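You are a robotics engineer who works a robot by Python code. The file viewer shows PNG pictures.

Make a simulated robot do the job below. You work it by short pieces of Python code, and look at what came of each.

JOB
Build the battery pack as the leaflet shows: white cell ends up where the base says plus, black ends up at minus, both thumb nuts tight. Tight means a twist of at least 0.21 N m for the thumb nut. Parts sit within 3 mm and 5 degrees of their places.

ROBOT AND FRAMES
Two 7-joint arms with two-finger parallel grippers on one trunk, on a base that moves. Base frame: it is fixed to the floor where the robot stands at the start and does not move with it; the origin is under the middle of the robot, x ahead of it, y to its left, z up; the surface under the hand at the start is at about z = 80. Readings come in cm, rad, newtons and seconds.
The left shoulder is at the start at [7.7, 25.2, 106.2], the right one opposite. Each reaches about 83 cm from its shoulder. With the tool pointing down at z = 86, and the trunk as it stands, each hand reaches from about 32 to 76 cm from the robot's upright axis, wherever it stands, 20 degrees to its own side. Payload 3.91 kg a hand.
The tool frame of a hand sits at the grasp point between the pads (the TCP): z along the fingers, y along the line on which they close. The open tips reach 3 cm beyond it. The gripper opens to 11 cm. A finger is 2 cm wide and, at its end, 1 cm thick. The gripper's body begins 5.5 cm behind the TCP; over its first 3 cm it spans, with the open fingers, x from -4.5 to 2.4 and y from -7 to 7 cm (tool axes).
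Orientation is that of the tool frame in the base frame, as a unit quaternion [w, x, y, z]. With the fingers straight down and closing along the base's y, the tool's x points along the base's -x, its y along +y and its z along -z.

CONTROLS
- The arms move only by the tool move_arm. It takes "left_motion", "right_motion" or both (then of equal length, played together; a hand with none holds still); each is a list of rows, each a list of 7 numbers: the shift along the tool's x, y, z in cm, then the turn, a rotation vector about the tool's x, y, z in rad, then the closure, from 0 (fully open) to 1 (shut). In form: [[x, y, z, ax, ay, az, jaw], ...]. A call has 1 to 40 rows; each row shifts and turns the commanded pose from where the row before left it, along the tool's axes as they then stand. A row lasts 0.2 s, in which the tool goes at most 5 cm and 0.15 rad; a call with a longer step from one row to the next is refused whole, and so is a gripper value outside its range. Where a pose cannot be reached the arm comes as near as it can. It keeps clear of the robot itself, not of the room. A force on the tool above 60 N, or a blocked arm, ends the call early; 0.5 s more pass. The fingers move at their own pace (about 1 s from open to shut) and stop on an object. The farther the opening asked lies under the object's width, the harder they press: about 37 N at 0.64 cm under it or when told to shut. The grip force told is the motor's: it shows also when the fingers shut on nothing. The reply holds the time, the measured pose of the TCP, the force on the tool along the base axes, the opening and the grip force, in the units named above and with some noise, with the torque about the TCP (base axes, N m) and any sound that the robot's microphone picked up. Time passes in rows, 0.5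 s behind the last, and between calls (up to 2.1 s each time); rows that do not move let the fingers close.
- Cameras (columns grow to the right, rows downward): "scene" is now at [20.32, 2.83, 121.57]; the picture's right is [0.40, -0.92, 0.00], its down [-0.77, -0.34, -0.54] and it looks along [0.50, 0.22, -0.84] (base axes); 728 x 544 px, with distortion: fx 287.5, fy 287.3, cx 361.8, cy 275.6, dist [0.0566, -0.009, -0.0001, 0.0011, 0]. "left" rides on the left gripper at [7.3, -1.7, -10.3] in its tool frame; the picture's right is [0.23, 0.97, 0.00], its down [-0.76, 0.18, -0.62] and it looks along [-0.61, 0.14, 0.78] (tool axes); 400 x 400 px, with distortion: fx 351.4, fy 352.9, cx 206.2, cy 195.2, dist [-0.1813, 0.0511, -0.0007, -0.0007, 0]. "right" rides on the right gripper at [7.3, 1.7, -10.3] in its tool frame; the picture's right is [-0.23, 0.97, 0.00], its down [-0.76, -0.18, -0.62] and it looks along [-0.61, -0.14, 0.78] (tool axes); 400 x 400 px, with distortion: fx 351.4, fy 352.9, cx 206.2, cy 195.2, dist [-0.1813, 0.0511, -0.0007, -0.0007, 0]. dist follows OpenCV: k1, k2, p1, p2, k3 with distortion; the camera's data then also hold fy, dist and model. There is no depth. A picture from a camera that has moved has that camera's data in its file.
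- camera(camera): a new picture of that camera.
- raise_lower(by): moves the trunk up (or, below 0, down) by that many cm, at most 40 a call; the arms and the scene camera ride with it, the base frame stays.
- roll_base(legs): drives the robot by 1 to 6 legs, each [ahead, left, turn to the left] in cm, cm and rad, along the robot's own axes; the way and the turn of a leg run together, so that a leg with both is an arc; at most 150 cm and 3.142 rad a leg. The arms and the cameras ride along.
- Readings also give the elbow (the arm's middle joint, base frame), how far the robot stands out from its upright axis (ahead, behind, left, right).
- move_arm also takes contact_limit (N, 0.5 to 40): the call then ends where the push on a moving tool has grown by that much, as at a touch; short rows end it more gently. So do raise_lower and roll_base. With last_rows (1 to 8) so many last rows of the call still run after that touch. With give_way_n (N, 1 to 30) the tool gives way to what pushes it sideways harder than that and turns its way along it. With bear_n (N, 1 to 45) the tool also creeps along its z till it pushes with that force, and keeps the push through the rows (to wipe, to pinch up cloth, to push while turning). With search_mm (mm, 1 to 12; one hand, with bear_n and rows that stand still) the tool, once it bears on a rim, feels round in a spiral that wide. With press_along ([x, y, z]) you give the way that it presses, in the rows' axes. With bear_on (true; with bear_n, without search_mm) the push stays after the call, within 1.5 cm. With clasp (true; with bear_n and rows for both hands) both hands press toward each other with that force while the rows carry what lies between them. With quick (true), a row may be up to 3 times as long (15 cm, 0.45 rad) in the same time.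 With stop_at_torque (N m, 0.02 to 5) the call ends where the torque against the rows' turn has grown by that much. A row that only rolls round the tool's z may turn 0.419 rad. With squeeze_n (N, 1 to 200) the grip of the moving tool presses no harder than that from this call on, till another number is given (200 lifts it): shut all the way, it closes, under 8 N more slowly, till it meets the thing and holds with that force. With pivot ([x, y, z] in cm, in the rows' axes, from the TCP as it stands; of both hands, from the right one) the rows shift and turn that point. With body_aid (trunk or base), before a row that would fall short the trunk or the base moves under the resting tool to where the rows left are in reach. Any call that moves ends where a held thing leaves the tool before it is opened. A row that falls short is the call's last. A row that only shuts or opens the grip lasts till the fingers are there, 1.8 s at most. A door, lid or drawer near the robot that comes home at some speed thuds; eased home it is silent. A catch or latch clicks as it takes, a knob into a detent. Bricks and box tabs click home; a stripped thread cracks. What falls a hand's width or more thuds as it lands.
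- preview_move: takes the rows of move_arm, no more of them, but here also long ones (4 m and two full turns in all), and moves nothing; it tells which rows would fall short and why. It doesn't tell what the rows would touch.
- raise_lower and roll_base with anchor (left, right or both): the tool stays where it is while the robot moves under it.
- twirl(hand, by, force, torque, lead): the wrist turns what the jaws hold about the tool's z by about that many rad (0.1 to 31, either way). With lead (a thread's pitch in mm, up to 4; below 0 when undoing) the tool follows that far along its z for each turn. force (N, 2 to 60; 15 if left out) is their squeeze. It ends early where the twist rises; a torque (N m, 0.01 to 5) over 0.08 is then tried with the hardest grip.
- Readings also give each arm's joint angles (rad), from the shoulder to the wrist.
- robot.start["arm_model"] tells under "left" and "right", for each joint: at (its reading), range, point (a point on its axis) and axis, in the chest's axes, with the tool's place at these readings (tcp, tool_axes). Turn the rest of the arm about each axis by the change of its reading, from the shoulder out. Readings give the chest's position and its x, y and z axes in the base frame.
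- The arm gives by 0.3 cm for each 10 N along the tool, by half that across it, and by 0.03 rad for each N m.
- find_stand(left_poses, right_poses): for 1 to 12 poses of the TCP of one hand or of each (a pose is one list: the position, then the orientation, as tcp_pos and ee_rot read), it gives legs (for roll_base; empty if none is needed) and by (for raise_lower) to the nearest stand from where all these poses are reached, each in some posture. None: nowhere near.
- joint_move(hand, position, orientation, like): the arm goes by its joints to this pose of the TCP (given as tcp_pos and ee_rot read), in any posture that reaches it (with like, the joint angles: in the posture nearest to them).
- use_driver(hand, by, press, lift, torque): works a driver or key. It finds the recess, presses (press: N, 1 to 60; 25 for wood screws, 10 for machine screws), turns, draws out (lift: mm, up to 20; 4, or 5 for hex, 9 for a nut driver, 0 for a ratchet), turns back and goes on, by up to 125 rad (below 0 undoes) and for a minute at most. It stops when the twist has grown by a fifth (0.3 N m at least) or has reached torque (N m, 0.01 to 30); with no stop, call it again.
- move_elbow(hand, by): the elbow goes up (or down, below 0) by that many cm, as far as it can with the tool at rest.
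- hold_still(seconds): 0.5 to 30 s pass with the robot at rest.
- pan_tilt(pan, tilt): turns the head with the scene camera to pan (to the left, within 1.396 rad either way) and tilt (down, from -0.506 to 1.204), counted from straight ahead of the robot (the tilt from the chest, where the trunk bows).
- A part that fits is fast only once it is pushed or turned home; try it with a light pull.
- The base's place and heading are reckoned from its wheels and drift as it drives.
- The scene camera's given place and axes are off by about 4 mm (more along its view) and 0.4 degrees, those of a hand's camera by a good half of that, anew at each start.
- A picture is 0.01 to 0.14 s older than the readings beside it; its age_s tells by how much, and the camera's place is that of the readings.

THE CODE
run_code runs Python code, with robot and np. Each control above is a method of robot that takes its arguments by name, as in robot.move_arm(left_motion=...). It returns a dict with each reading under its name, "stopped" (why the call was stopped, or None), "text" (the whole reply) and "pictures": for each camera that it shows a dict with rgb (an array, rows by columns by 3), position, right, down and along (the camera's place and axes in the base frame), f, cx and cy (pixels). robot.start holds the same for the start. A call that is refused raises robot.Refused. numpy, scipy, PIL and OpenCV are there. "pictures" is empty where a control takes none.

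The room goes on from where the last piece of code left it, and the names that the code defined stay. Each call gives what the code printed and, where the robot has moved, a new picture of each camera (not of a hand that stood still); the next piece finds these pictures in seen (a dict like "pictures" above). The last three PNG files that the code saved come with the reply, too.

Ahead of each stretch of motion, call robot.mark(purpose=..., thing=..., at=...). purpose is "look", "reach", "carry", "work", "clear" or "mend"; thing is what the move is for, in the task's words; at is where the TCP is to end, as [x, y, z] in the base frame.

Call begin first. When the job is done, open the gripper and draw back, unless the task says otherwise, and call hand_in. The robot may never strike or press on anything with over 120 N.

Request:
begin()

```text
The code runs in /workdir/runs/start0.
clock: 0.0
left_tcp_pos: [42.78, 27.72, 106.54]
left_ee_rot: [0.001, -0.002, 1.0, 0.001]
left_contact_force: [0.1, 0.4, -0.3]
left_moment: [-0.01, 0.02, -0.02]
left_opening: 10.99
left_gripper_force: 0.1
left_joint angles: [0.173, 2.351, 0.681, 1.984, 2.279, -1.417, 0.775]
left_elbow: [19.26, 47.4, 127.97]
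right_tcp_pos: [40.6, -14.97, 111.25]
right_ee_rot: [0.0, 0.0, 1.0, 0.0]
right_contact_force: [-0.1, -0.5, -0.2]
right_moment: [0.03, 0.01, -0.04]
right_opening: 11.01
right_gripper_force: 0.1
right_joint angles: [2.435, 0.599, -1.159, 1.908, -1.103, 2.011, -1.674]
right_elbow: [34.84, -41.7, 115.94]
trunk travel left (down, up): [-32.5, 18.9]
robot x, y, heading: [0.02, 0.18, -0.003]
stands out: [48.0, 31.1, 55.6, 49.0]
chest position: [6.09, 0.01, 107.16]
chest axes: [[0.8457, 0.0, -0.5337], [0.0, 1.0, 0.0], [0.5337, 0.0, 0.8457]]
head pan, tilt: [0.414, 0.998]
at 0 s; pictures: scene, right, left
```

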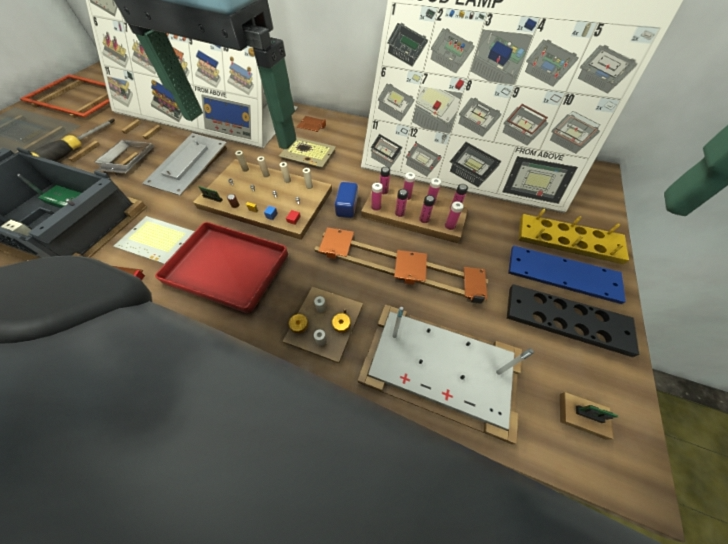

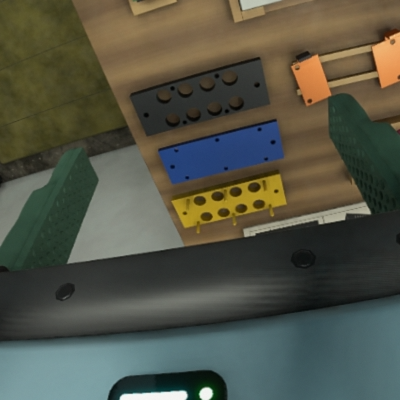

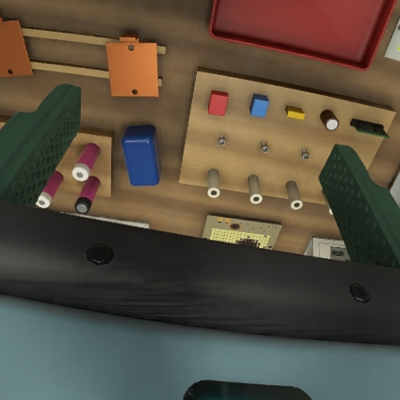

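```python
import cv2, numpy as np, os
from PIL import Image
print(robot.start.keys())
for k,v in robot.start.items():
    if k not in('pictures','text'): print(k, v)
P=robot.start['pictures']
for k,p in P.items():
    print(k,{a:(b if a!='rgb' else b.shape) for a,b in p.items()})
def save(img,name,s=1,box=None):
    if box is not None:
        img=img[box[1]:box[3],box[0]:box[2]]
    if s!=1: img=cv2.resize(img,None,fx=s,fy=s,interpolation=cv2.INTER_CUBIC)
    Image.fromarray(img).save(name)
save(P['scene']['rgb'],'a.png',4,(350,0,700,220))
save(P['scene']['rgb'],'b.png',3.5,(270,150,670,460))
print(os.getcwd())
```

```text
dict_keys(['stopped', 'text', 'clock', 'left_tcp_pos', 'left_ee_rot', 'left_contact_force', 'left_moment', 'left_opening', 'left_gripper_force', 'left_joint angles', 'left_elbow', 'right_tcp_pos', 'right_ee_rot', 'right_contact_force', 'right_moment', 'right_opening', 'right_gripper_force', 'right_joint angles', 'right_elbow', 'trunk travel left (down, up)', 'robot x, y, heading', 'stands out', 'chest position', 'chest axes', 'head pan, tilt', 'pictures', 'arm_model'])
stopped None
clock 0.0
left_tcp_pos [42.78, 27.72, 106.54]
left_ee_rot [0.001, -0.002, 1.0, 0.001]
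left_contact_force [0.1, 0.4, -0.3]
left_moment [-0.01, 0.02, -0.02]
left_opening 10.99
left_gripper_force 0.1
left_joint angles [0.173, 2.351, 0.681, 1.984, 2.279, -1.417, 0.775]
left_elbow [19.26, 47.4, 127.97]
right_tcp_pos [40.6, -14.97, 111.25]
right_ee_rot [0.0, 0.0, 1.0, 0.0]
right_contact_force [-0.1, -0.5, -0.2]
right_moment [0.03, 0.01, -0.04]
right_opening 11.01
right_gripper_force 0.1
right_joint angles [2.435, 0.599, -1.159, 1.908, -1.103, 2.011, -1.674]
right_elbow [34.84, -41.7, 115.94]
trunk travel left (down, up) [-32.5, 18.9]
robot x, y, heading [0.02, 0.18, -0.003]
stands out [48.0, 31.1, 55.6, 49.0]
chest position [6.09, 0.01, 107.16]
chest axes [[0.8457, 0.0, -0.5337], [0.0, 1.0, 0.0], [0.5337, 0.0, 0.8457]]
head pan, tilt [0.414, 0.998]
arm_model {'left': {'at': [0.17366, 2.35148, 0.68085, 1.98409, 2.27992, -1.41686, 0.77562], 'range': [[-1.15192, 2.96706], [-0.40143, 2.56563], [-2.56563, 2.56563], [0.03491, 2.51327], [-2.86234, 2.86234], [-2.00713, 2.00713], [-3.00197, 3.00197]], 'point': [[2.0, 18.2, 0.0], [2.0, 25.2, 0.0], [0.79, 32.29, 6.92], [0.02, 47.51, 24.8], [7.19, 42.14, 29.83], [21.37, 27.7, 35.0], [24.31, 27.7, 30.36]], 'axis': [[0.0, -1.0, 0.0], [0.985, 0.0, 0.1727], [0.1216, -0.7104, -0.6932], [0.7153, 0.5469, -0.435], [-0.679, 0.691, -0.2478], [-0.591, -0.7148, -0.3738], [-0.5344, -0.0001, 0.8452]], 'slides': [False, False, False, False, False, False, False], 'tcp': [31.53, 27.7, 18.94], 'tool_axes': [[-0.8452, -0.0012, -0.5344], [-0.0011, 1.0, -0.0006], [0.5344, 0.0001, -0.8452]]}, 'right': {'at': [2.43473, 0.599, -1.1582, 1.90695, -1.10357, 2.00992, -1.67429], 'range': [[-1.15192, 2.96706], [-0.40143, 2.56563], [-2.56563, 2.56563], [0.03491, 2.51327], [-2.86234, 2.86234], [-2.00713, 2.00713], [-3.00197, 3.00197]], 'point': [[2.0, -18.2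, 0.0], [2.0, -25.2, 0.0], [7.36, -30.83, 6.27], [19.94, -41.7, 22.86], [20.04, -33.69, 29.31], [16.94, -14.89, 37.87], [19.88, -14.89, 33.22]], 'axis': [[0.0, -1.0, 0.0], [0.7604, 0.0, -0.6494], [0.5364, -0.5638, 0.628], [-0.8434, -0.3312, 0.423], [-0.1481, 0.9002, 0.4095], [-0.8409, 0.1033, -0.5312], [0.5341, 0.0001, -0.8454]], 'slides': [False, False, False, False, False, False, False], 'tcp': [27.09, -14.89, 21.8], 'tool_axes': [[-0.8454, 0.0, -0.5341], [-0.0001, 1.0, 0.0001], [0.5341, 0.0001, -0.8454]]}}
scene {'position': array([ 20.32,   2.83, 121.57]), 'right': array([ 0.4026, -0.9154,  0.    ]), 'down': array([-0.7692, -0.3383, -0.5422]), 'along': array([ 0.4963,  0.2183, -0.8403]), 'f': 287.5, 'cx': 361.8, 'cy': 275.6, 'fy': 287.3, 'dist': array([ 0.0566, -0.009 , -0.0001,  0.0011,  0.    ]), 'model': 'radial', 'age_s': 0.026, 'rgb': (544, 728, 3)}
right {'position': array([ 33.48, -13.08, 121.65]), 'right': array([2.256e-01, 9.742e-01, 2.000e-04]), 'down': array([ 0.7619, -0.1766,  0.6232]), 'along': array([ 0.6071, -0.1404, -0.7821]), 'f': 351.4, 'cx': 206.2, 'cy': 195.2, 'fy': 352.9, 'dist': array([-0.1813,  0.0511, -0.0007, -0.0007,  0.    ]), 'model': 'radial', 'age_s': 0.045, 'rgb': (400, 400, 3)}
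left {'position': array([ 35.64,  26.08, 116.74]), 'right': array([-2.293e-01,  9.734e-01, -7.000e-04]), 'down': array([0.7597, 0.1795, 0.6249]), 'along': array([ 0.6084,  0.1428, -0.7807]), 'f': 351.4, 'cx': 206.2, 'cy': 195.2, 'fy': 352.9, 'dist': array([-0.1813,  0.0511, -0.0007, -0.0007,  0.    ]), 'model': 'radial', 'age_s': 0.03, 'rgb': (400, 400, 3)}
/workdir/runs/start0
at 0 s; pictures: a.png, b.png
```

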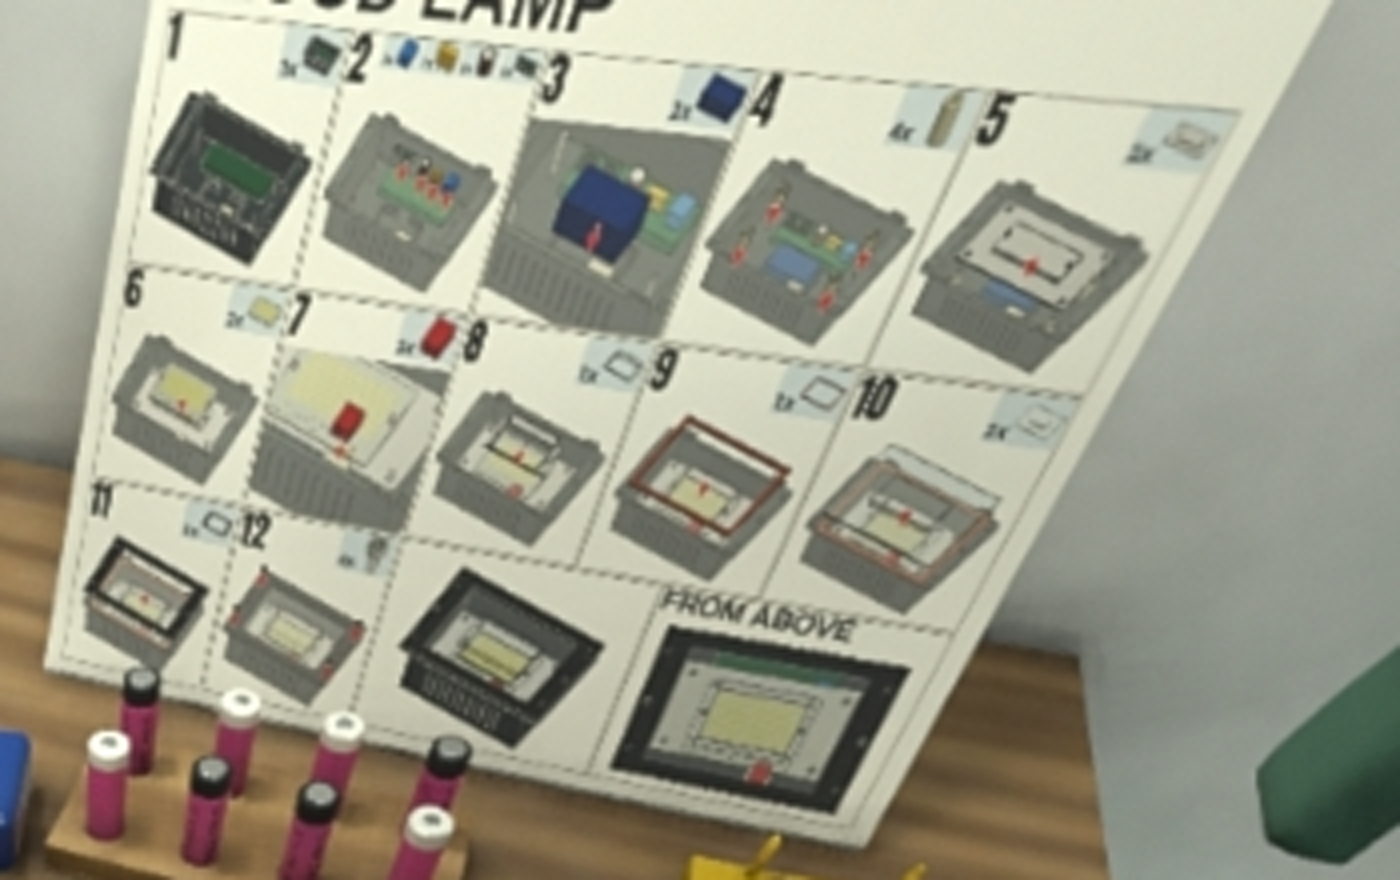

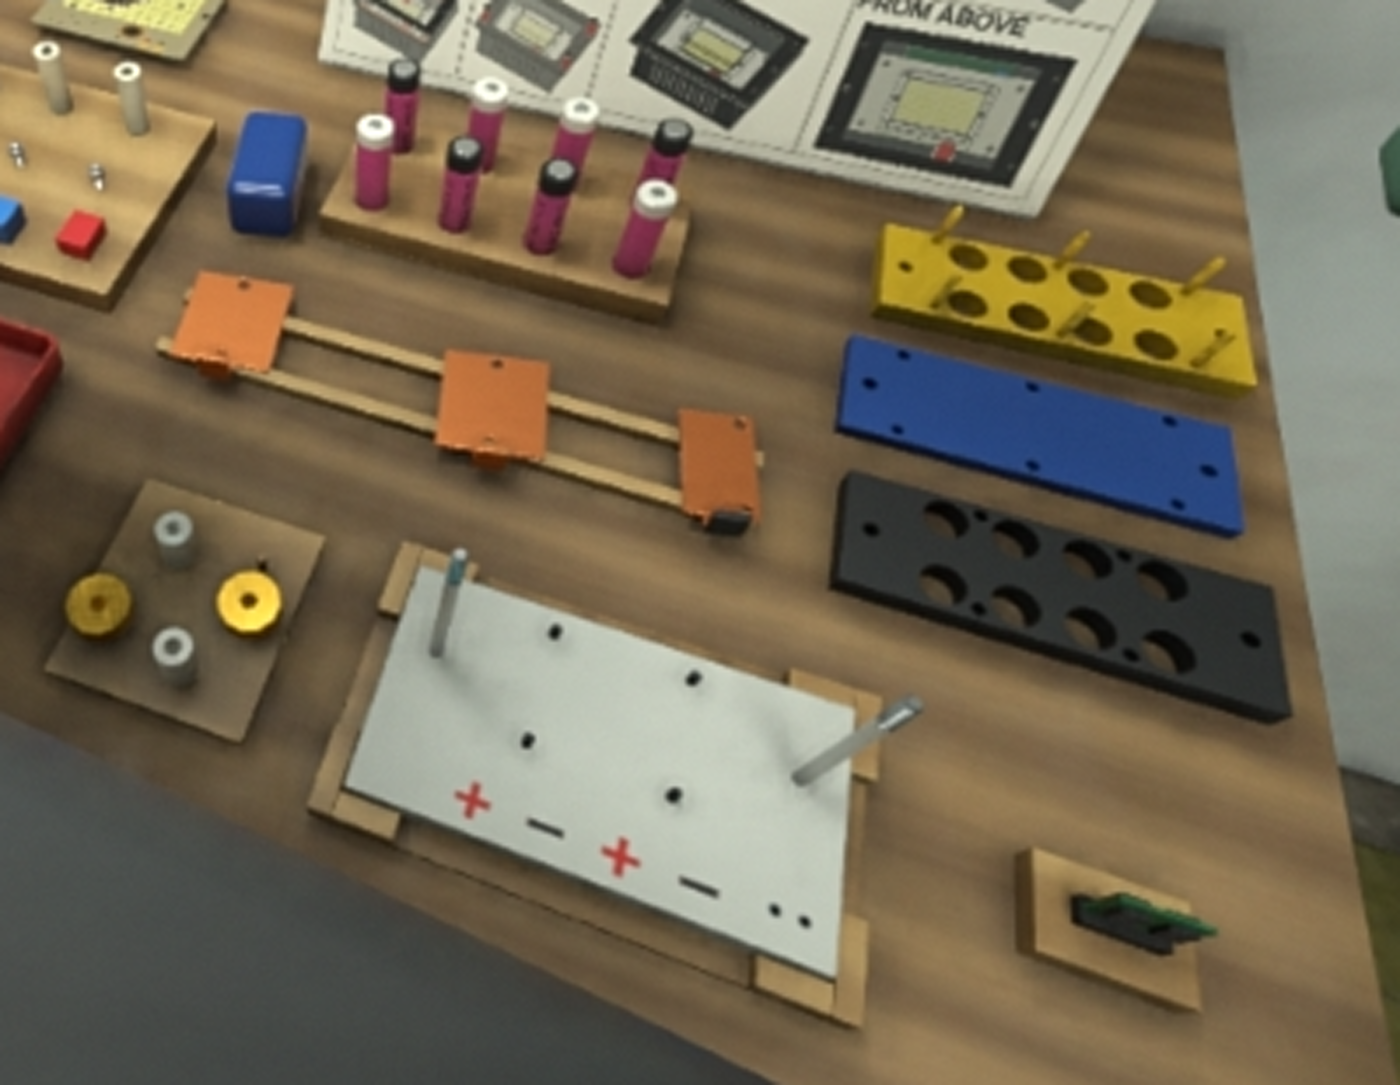

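```python
save(P['scene']['rgb'],'a.png',6,(80,0,300,160))
save(P['left']['rgb'],'b.png',3)
save(P['right']['rgb'],'c.png',3)
```

```text
at 0 s; pictures: a.png, b.png, c.png
```

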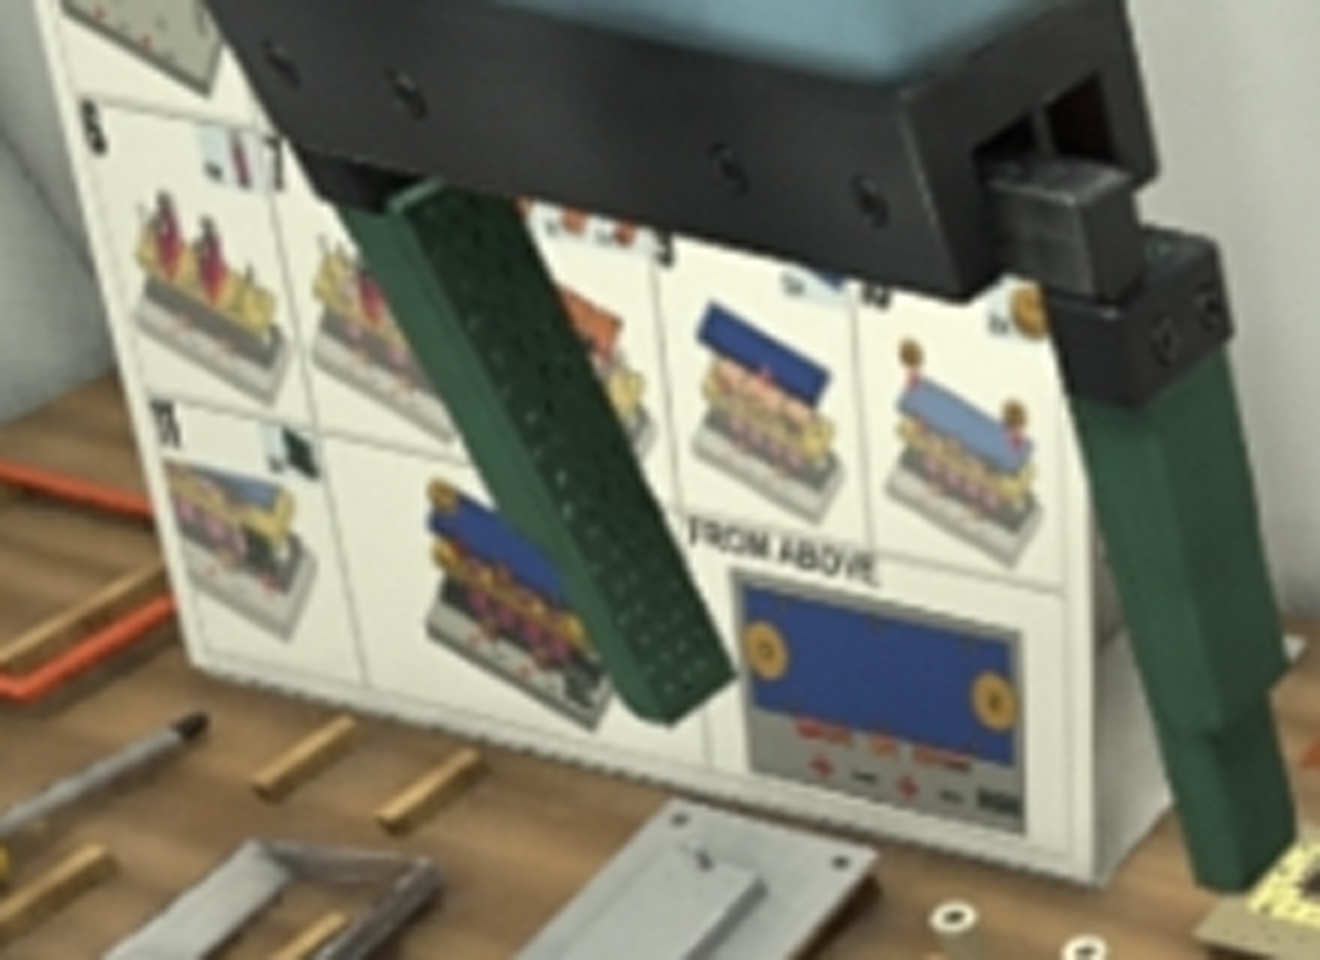

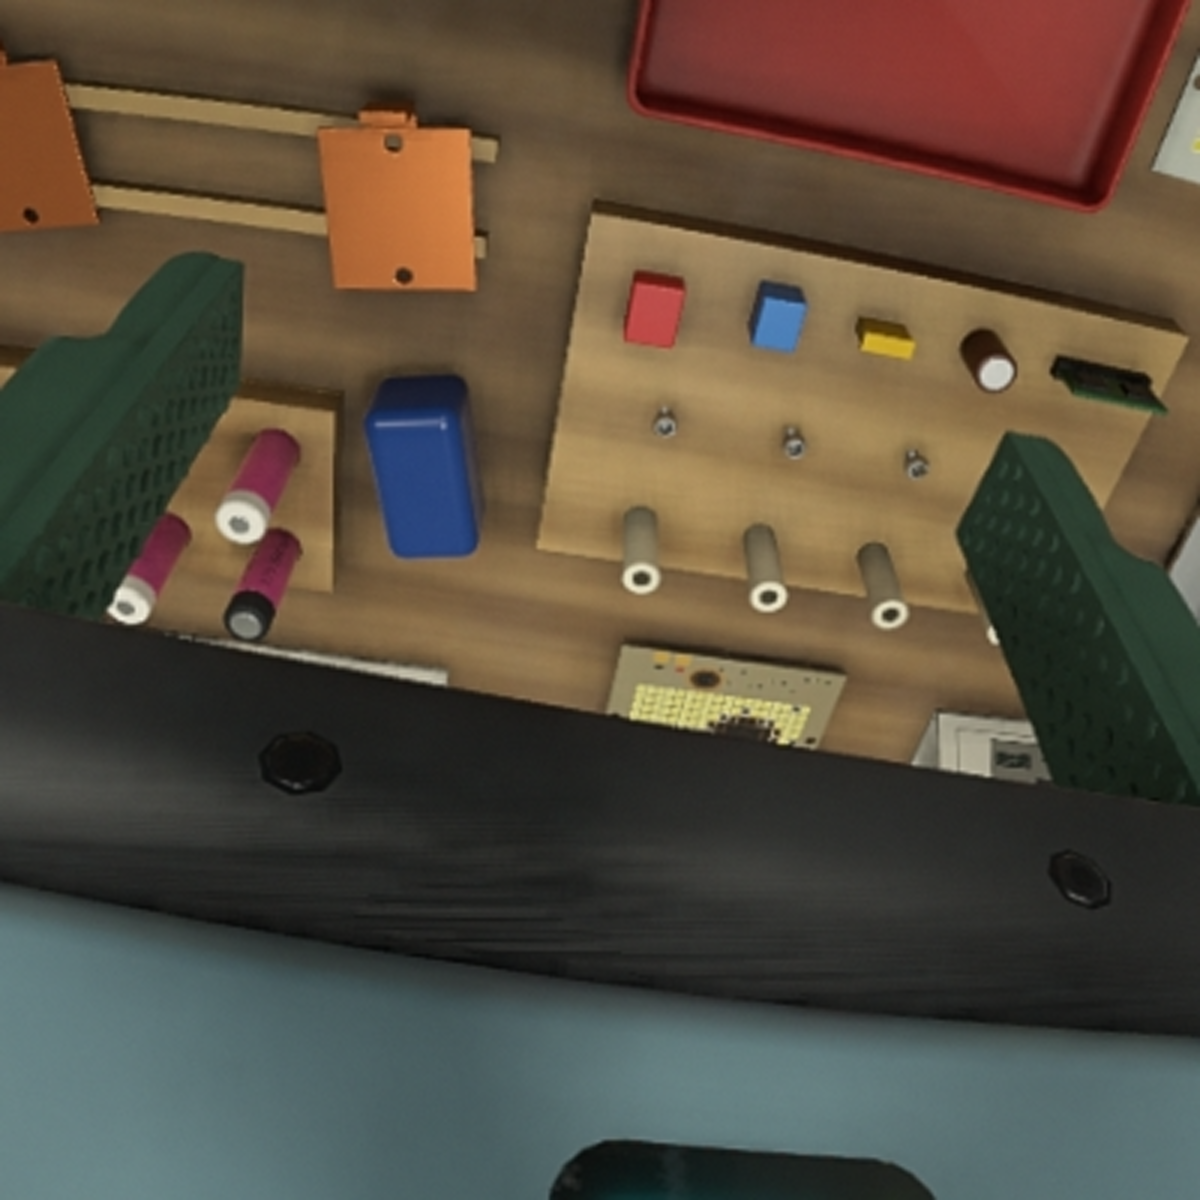

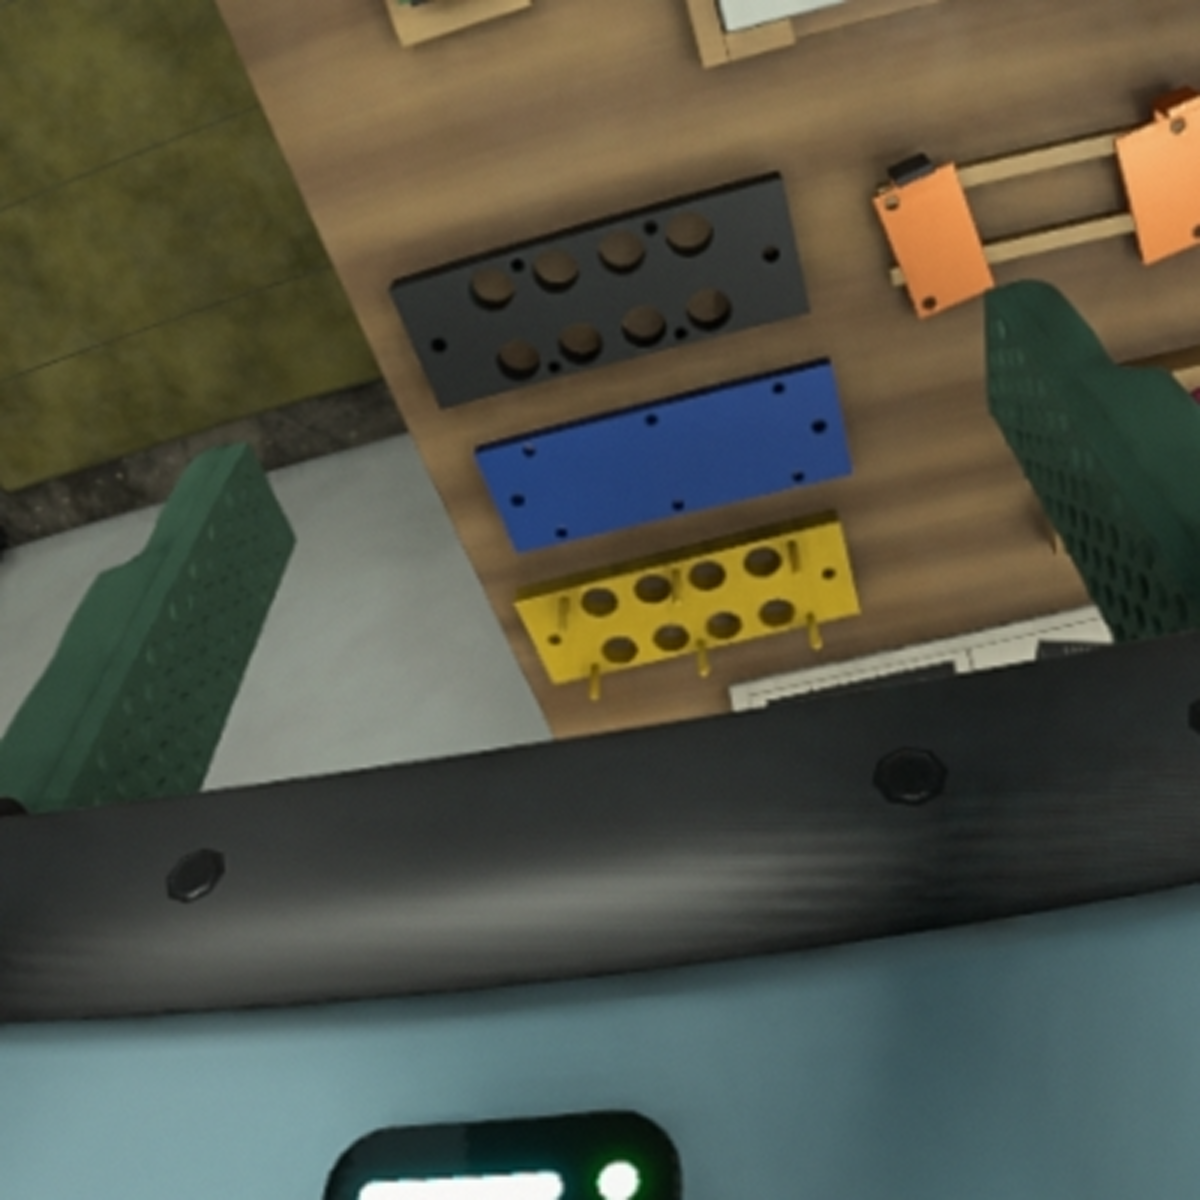

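```python
from scipy.spatial.transform import Rotation as Rot
def Kof(p): return np.array([[p['f'],0,p['cx']],[0,p['fy'],p['cy']],[0,0,1.]])
def Rof(p):
    M=np.stack([p['right'],p['down'],p['along']],1)
    u,s,vt=np.linalg.svd(M); return u@vt
def ray(p,uv):
    uv=np.array(uv,float).reshape(-1,1,2)
    n=cv2.undistortPointsIter(uv,Kof(p),np.array(p['dist'],float),None,None,(cv2.TERM_CRITERIA_COUNT|cv2.TERM_CRITERIA_EPS,50,1e-10)).reshape(-1,2)
    d=np.c_[n,np.ones(len(n))]@Rof(p).T
    return d/np.linalg.norm(d,axis=1,keepdims=True)
def onz(p,uv,z):
    d=ray(p,uv); o=np.array(p['position'])
    t=(z-o[2])/d[:,2]
    r=o+d*t[:,None]
    return r[0] if np.ndim(uv)==1 else r
def proj(p,X):
    X=np.array(X,float); one=X.ndim==1
    Xc=(X.reshape(-1,3)-p['position'])@Rof(p)
    uv,_=cv2.projectPoints(Xc,np.zeros(3),np.zeros(3),Kof(p),np.array(p['dist'],float))
    uv=uv.reshape(-1,2)
    return uv[0] if one else uv
def tri(obs):
    A=np.zeros((3,3));b=np.zeros(3)
    for p,uv in obs:
        d=ray(p,uv)[0]; M=np.eye(3)-np.outer(d,d); A+=M; b+=M@p['position']
    X=np.linalg.solve(A,b)
    return X,[np.round(proj(p,X)-uv,1) for p,uv in obs]
np.set_printoptions(precision=2,suppress=True,linewidth=150)
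S=P['scene'];L=P['left'];R=P['right']
for n,uv in dict(leafBL=(112,111),leafBR=(263,147),lampBL=(361,167),lampBR=(566,211),tableBR=(620,163),tableFR=(683,540),
    baseFL=(369,375),baseFR=(509,429),baseBR=(515,353),baseBL=(389,312),nutL=(298,323),nutR=(341,322),sp1=(320,302),sp2=(320,335),pcb=(595,414)).items():
    print(n,onz(S,uv,80))
# triangulate some
print(tri([(S,(270+870/3.5,150+528/3.5)),(R,(770/3,254/3))]))
print(tri([(S,(270+1250/3.5,150+638/3.5)),(R,(438/3,344/3))]))
print(tri([(S,(270+870/3.5,150+383/3.5)),(R,(818/3,426/3))]))
print(tri([(S,(270+1208/3.5,150+469/3.5)),(R,(517/3,500/3))]))
print(tri([(S,(270+244/3.5,150+285/3.5)),(L,(403/3,275/3))]))
print(tri([(S,(270+375/3.5,150+127/3.5)),(L,(239/3,522/3))]))
print(tri([(S,(270+404/3.5,150+68/3.5)),(L,(245/3,623/3))]))
```

```text
leafBL [64.91 92.   80.  ]
leafBR [68.62 49.64 80.  ]
lampBL [71.46 25.53 80.  ]
lampBR [ 74.58 -16.71  80.  ]
tableBR [ 94.1  -25.95  80.  ]
tableFR [ 28.46 -29.7   80.  ]
baseFL [30.11  6.04 80.  ]
baseFR [ 31.33 -12.47  80.  ]
baseBR [ 41.59 -11.93  80.  ]
baseBL [40.31  6.9  80.  ]
nutL [32.88 19.16 80.  ]
nutR [35.7  13.13 80.  ]
sp1 [37.47 17.78 80.  ]
sp2 [32.52 15.11 80.  ]
pcb [ 37.61 -21.94  80.  ]
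(array([ 49.6 , -10.73,  81.49]), [array([-0.3, -0.7]), array([-0.7, -0.7])])
(array([ 50.18, -24.69,  81.88]), [array([-0.6, -0.9]), array([-0.9, -0.6])])
(array([58.05, -9.78, 81.17]), [array([-0.2, -0.5]), array([-0.5, -0.5])])
(array([ 58.68, -23.76,  81.44]), [array([-0.3, -0.5]), array([-0.5, -0.4])])
(array([52.14, 21.61, 79.96]), [array([-0.9,  0.8]), array([-1.3,  1.6])])
(array([60.23, 17.42, 85.83]), [array([-0.5,  0.7]), array([-0.7,  1.3])])
(array([65.12, 17.71, 85.92]), [array([-0.5,  0.8]), array([-0.7,  1.3])])
at 0 s; pictures: none, as the robot has not moved
```

```python
from scipy.spatial.transform import Slerp
# leaflet lean from the lamp leaflet's side edges
def plane_n(p,a,b):
    d=ray(p,[a,b]); n=np.cross(d[0],d[1]); return n/np.linalg.norm(n)
v=np.cross(plane_n(S,(566,211),(682,0)),plane_n(S,(361,167),(387,0))); v/=np.linalg.norm(v); print('up dir',v*np.sign(v[2]))
RD=np.array([[-1,0,0],[0,1,0],[0,0,-1.]])
def q2R(q): return Rot.from_quat([q[1],q[2],q[3],q[0]]).as_matrix()
def R2q(M):
    q=Rot.from_matrix(M).as_quat(); return [q[3],q[0],q[1],q[2]]
def Rz(d): return Rot.from_euler('z',d,degrees=True).as_matrix()
def Ry(d): return Rot.from_euler('y',d,degrees=True).as_matrix()
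def Rx(d): return Rot.from_euler('x',d,degrees=True).as_matrix()
def DOWN(yaw=0,pitch=0): return Rz(yaw)@Ry(-pitch)@RD   # pitch>0: fingers lean forward
last=dict(robot.start)
CMD={h:[np.array(last[h+'_tcp_pos']),q2R(last[h+'_ee_rot']),0.0] for h in('left','right')}
def meas(h,r=None):
    r=r or last
    return np.array(r[h+'_tcp_pos']),q2R(r[h+'_ee_rot'])
def jaw(w): return float(np.clip(1-w/11.0,0,1))
def plan(h,wps,v=3.5,w=0.13,n=None,blend=2.0,start=None):
    """wps: list of (pos,R or None,jaw or None). returns poses per row (smooth, corner-blended)"""
    p0,R0,j0=start or CMD[h]
    Ps=[np.array(p0,float)];Rs=[R0];Js=[j0]
    for wp in wps:
        Ps.append(np.array(wp[0],float) if wp[0] is not None else Ps[-1])
        Rs.append(wp[1] if len(wp)>1 and wp[1] is not None else Rs[-1])
        Js.append(wp[2] if len(wp)>2 and wp[2] is not None else Js[-1])
    Ps=np.array(Ps)
    cost=[max(np.linalg.norm(Ps[i+1]-Ps[i])/v,Rot.from_matrix(Rs[i].T@Rs[i+1]).magnitude()/w,1e-3) for i in range(len(Ps)-1)]
    T=np.r_[0,np.cumsum(cost)]
    sl=Slerp(T,Rot.from_matrix(np.array(Rs)))
    def pos(t):
        for i in range(1,len(Ps)-1):
            la=np.linalg.norm(Ps[i]-Ps[i-1]);lb=np.linalg.norm(Ps[i+1]-Ps[i])
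            if la<1e-6 or lb<1e-6: continue
            ra=min(blend,la*0.5)/la; rb=min(blend,lb*0.5)/lb
            ta=T[i]-ra*cost[i-1]; tb=T[i]+rb*cost[i]
            if ta<t<tb:
                s=(t-ta)/(tb-ta); A=Ps[i]+(Ps[i-1]-Ps[i])*ra; B=Ps[i]+(Ps[i+1]-Ps[i])*rb
                return (1-s)**2*A+2*s*(1-s)*Ps[i]+s*s*B
        return np.array([np.interp(t,T,Ps[:,k]) for k in range(3)])
    N=n or int(np.ceil(T[-1]))+(2 if T[-1]>1 else 1 if T[-1]>0.15 else 0)
    while True:
        sp=np.ones(N)
        if N>=4: sp[0]=0.45;sp[-1]=0.3;sp[-2]=0.7
        elif N>=2: sp[-1]=0.5
        ts=np.cumsum(sp)/sp.sum()*T[-1]; ts[-1]=T[-1]
        out=[(pos(t),sl(min(t,T[-1])).as_matrix(),float(np.interp(t,T,Js))) for t in ts]
        rows=torows((p0,R0),out)
        a=np.array(rows)
        if np.linalg.norm(a[:,:3],axis=1).max()<4.9 and np.linalg.norm(a[:,3:6],axis=1).max()<0.148: return out
        N+=1
def torows(st,poses):
    p,Rm=st[0],st[1];rows=[]
    for q,Q,j in poses:
        rows.append([float(x) for x in np.r_[Rm.T@(q-p),Rot.from_matrix(Rm.T@Q).as_rotvec(),j]]); p,Rm=q,Q
    return rows
def show(r,hs=('left','right')):
    for h in hs:
        p,Rm=meas(h,r)
        e=Rot.from_matrix(Rm@CMD[h][1].T).as_rotvec()
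        print(h,'t',r['clock'],'pos',p,'err',p-CMD[h][0],'rerr(deg)',np.degrees(e),'F',r[h+'_contact_force'],'M',r[h+'_moment'],'open',r[h+'_opening'],'grip',r[h+'_gripper_force'])
    if r['stopped']: print('STOPPED:',r['stopped'])
    ex=[l for l in r['text'].split('\n') if not l.startswith(('clock','left_','right_','trunk travel','robot x','stands out','chest','head pan'))]
    if ex: print('  |',' / '.join(ex))
def run(seqs,quiet=False,**kw):
    global last
    N=max(len(s) for s in seqs.values())
    args={}
    for h,s in seqs.items():
        s=list(s)+[s[-1]]*(N-len(s))
        args[h+'_motion']=torows(CMD[h],s)
    r=robot.move_arm(**args,**kw); last=r
    for h,s in seqs.items():
        CMD[h]=[np.array(s[-1][0]),s[-1][1],s[-1][2]]
    if not quiet: show(r,tuple(seqs))
    if r['stopped'] or 'bear_n' in kw or 'give_way_n' in kw:
        for h in seqs: sync(h)
    return r
def sync(h):
    p,Rm=meas(h); CMD[h][0]=p; CMD[h][1]=Rm
def go(h,wps,v=3.5,w=0.13,n=None,blend=2.0,hold=0,**kw):
    s=plan(h,wps,v,w,n,blend); s=s+[s[-1]]*hold
    return run({h:s},**kw)
def prev(h,wps,**k):
    r=robot.preview_move(**{h+'_motion':torows(CMD[h],plan(h,wps,**k))}); print(r['text']); return r
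CAMT={}
for h in('left','right'):
    p,Rm=meas(h); c=P[h]
    CAMT[h]=(Rm.T@(c['position']-p),Rm.T@Rof(c)); print(h,CAMT[h])
def camat(h,p,Rm):
    c=dict(P[h]); t,M=CAMT[h]; M=Rm@M
    c.update(position=p+Rm@t,right=M[:,0],down=M[:,1],along=M[:,2]); return c
up=v*np.sign(v[2])
BL=np.array([64.9,92,80]);BR=np.array([68.6,49.6,80])
for pos,Rm in [((47,64,106),DOWN(0,42)),((45,62,108),DOWN(0,45))]:
    c=camat('left',np.array(pos,float),Rm)
    print(c['position'],proj(c,[BL,BR,BL+30*up,BR+30*up,(BL+BR)/2+22*up]))
prev('left',[((47,64,106),DOWN(0,42))])
```

```text
up dir [0.5  0.04 0.87]
left (array([  7.13,  -1.59, -10.22]), array([[ 0.23, -0.76, -0.61],
       [ 0.97,  0.18,  0.14],
       [ 0.  , -0.62,  0.78]]))
right (array([  7.12,   1.89, -10.4 ]), array([[-0.23, -0.76, -0.61],
       [ 0.97, -0.18, -0.14],
       [-0.  , -0.62,  0.78]]))
[ 34.87  62.41 108.82] [[436.03  45.3 ]
 [ 85.33 -28.92]
 [364.38 260.66]
 [ 65.66 213.3 ]
 [232.44 183.73]]
[ 32.74  60.41 110.19] [[444.18  32.25]
 [109.81 -43.4 ]
 [370.6  236.92]
 [ 88.22 189.37]
 [247.88 161.79]]
every row is in reach
at 0 s; pictures: scene
```

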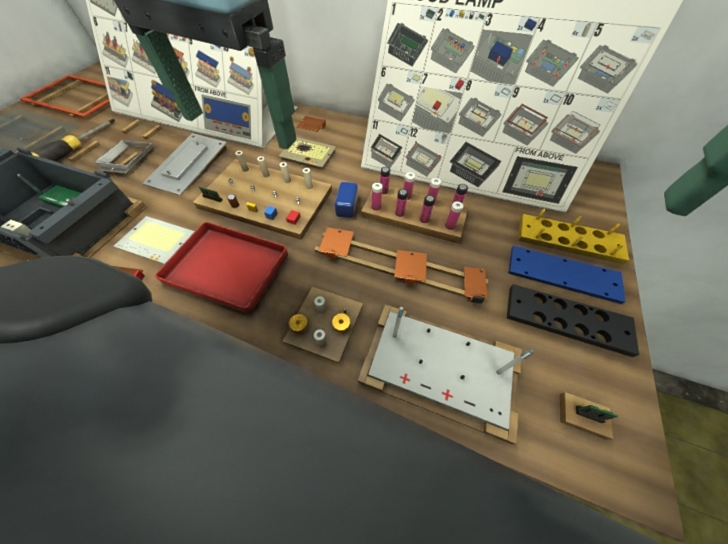

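```python
pos,Rm=np.array((49,67,111.)),DOWN(-6,36)
c=camat('left',pos,Rm)
print(c['position'],proj(c,[BL,BR,BL+32*up,BR+32*up,(BL+BR)/2+22*up]))
r=prev('left',[(pos,Rm)])
```

```text
[ 37.13  66.65 115.08] [[434.01  11.09]
 [ 87.46 -29.72]
 [382.02 259.72]
 [ 71.97 219.32]
 [237.41 165.76]]
every row is in reach
at 0 s; pictures: scene
```

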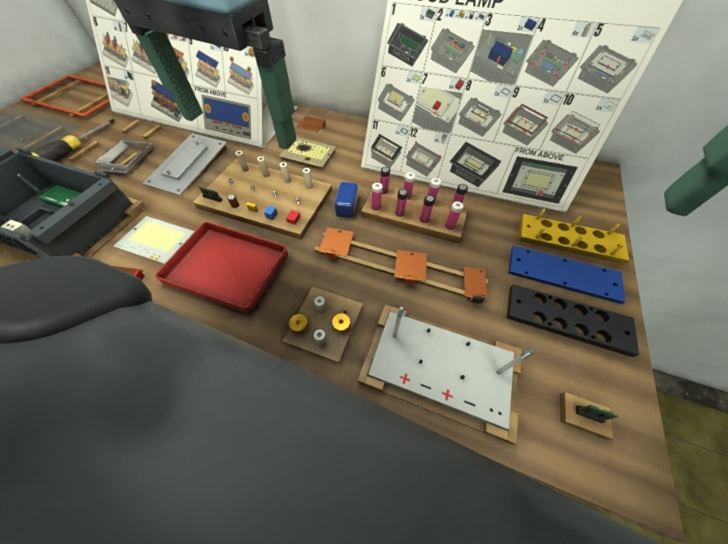

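```python
pos,Rm=np.array((48,67,110.)),DOWN(0,33)
c=camat('left',pos,Rm)
print(c['position'],proj(c,[BL,BR,BL+32*up,BR+32*up,(BL+BR)/2+22*up]))
robot.mark(purpose='look',thing='leaflet',at=list(pos))
r=go('left',[(pos,Rm)],v=4.2)
def cam(n,k=1):
    ps=[robot.camera(camera=n)['pictures'][n] for i in range(k)]
    p=dict(ps[-1])
    p['rgb']=np.clip(np.mean([q['rgb'].astype(float) for q in ps],0)+0.5,0,255).astype(np.uint8)
    for key in('position','right','down','along'): p[key]=np.mean([q[key] for q in ps],0)
    return p
LF1=cam('left',4)
save(LF1['rgb'][::-1,::-1].copy(),'a.png',4,(0,130,400,400))
```

```text
[ 36.46  65.41 114.69] [[398.04  45.74]
 [ 66.47 -15.41]
 [345.12 278.58]
 [ 39.19 234.69]
 [208.13 185.81]]
left t 2.9 pos [ 48.13  66.94 109.56] err [ 0.13 -0.06 -0.44] rerr(deg) [-0.3   0.23 -0.21] F [0.6, 0.1, 0.4] M [0.0, -0.02, 0.03] open 10.99 grip 0.2
  | left joints allow a turn about the tool's z of: [2.793, -3.142]
at 3 s; pictures: scene, left, a.png
```

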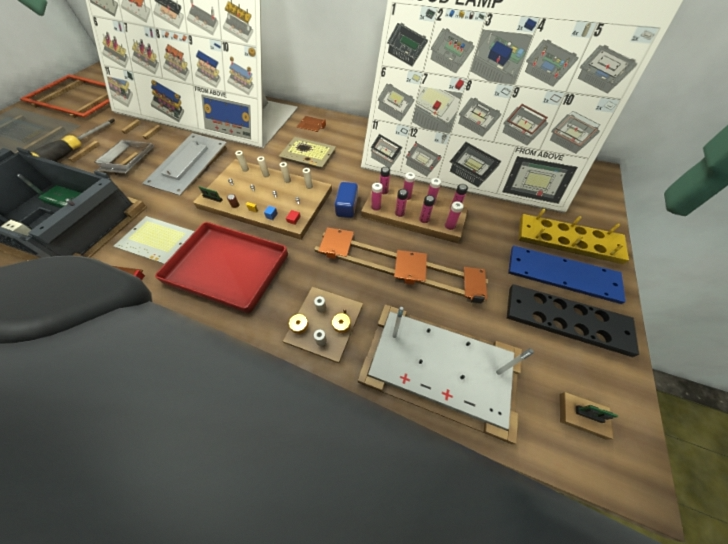

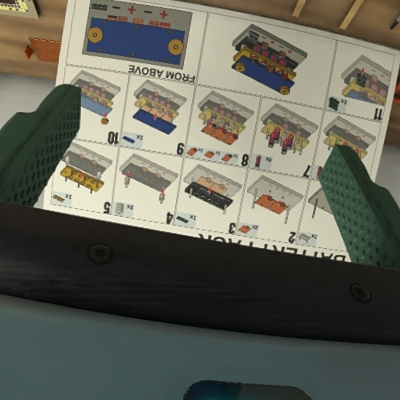

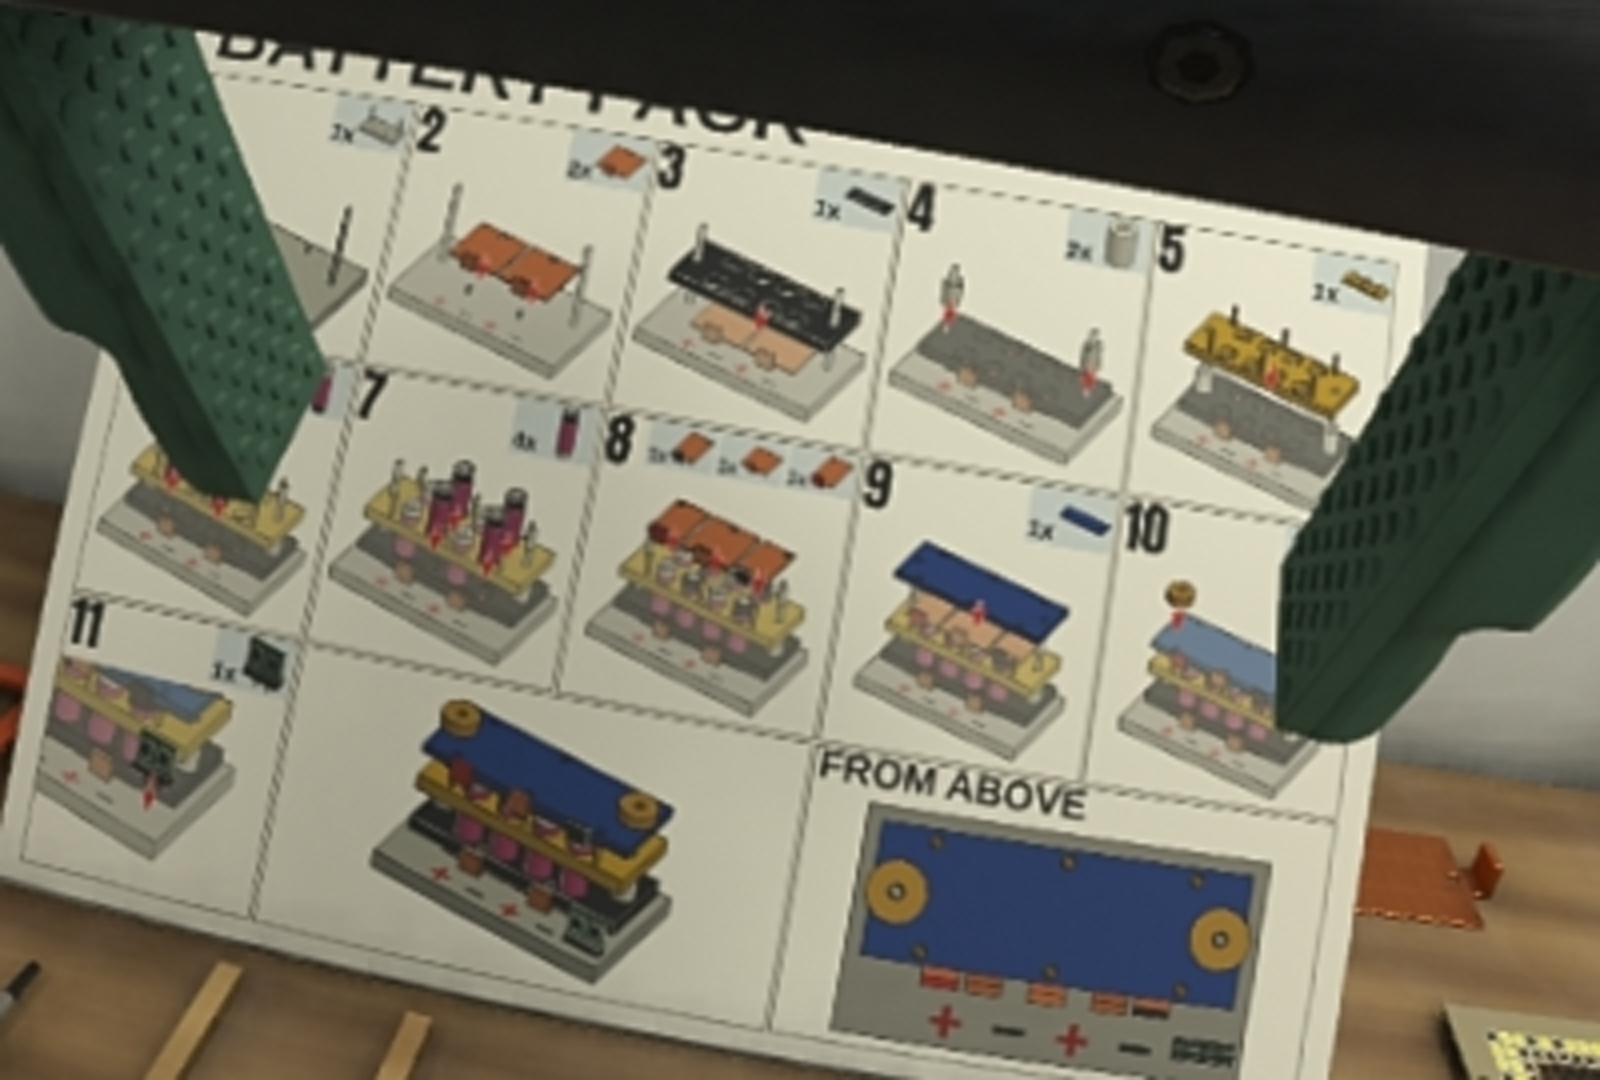

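```python
S1=cam('scene',4)
im=LF1['rgb'][::-1,::-1].copy()
save(im,'a.png',8,(80,150,240,320))
save(im,'b.png',7,(0,280,200,385))
save(S1['rgb'],'c.png',4,(0,60,360,330))
```

```text
at 3 s; pictures: a.png, b.png, c.png
```

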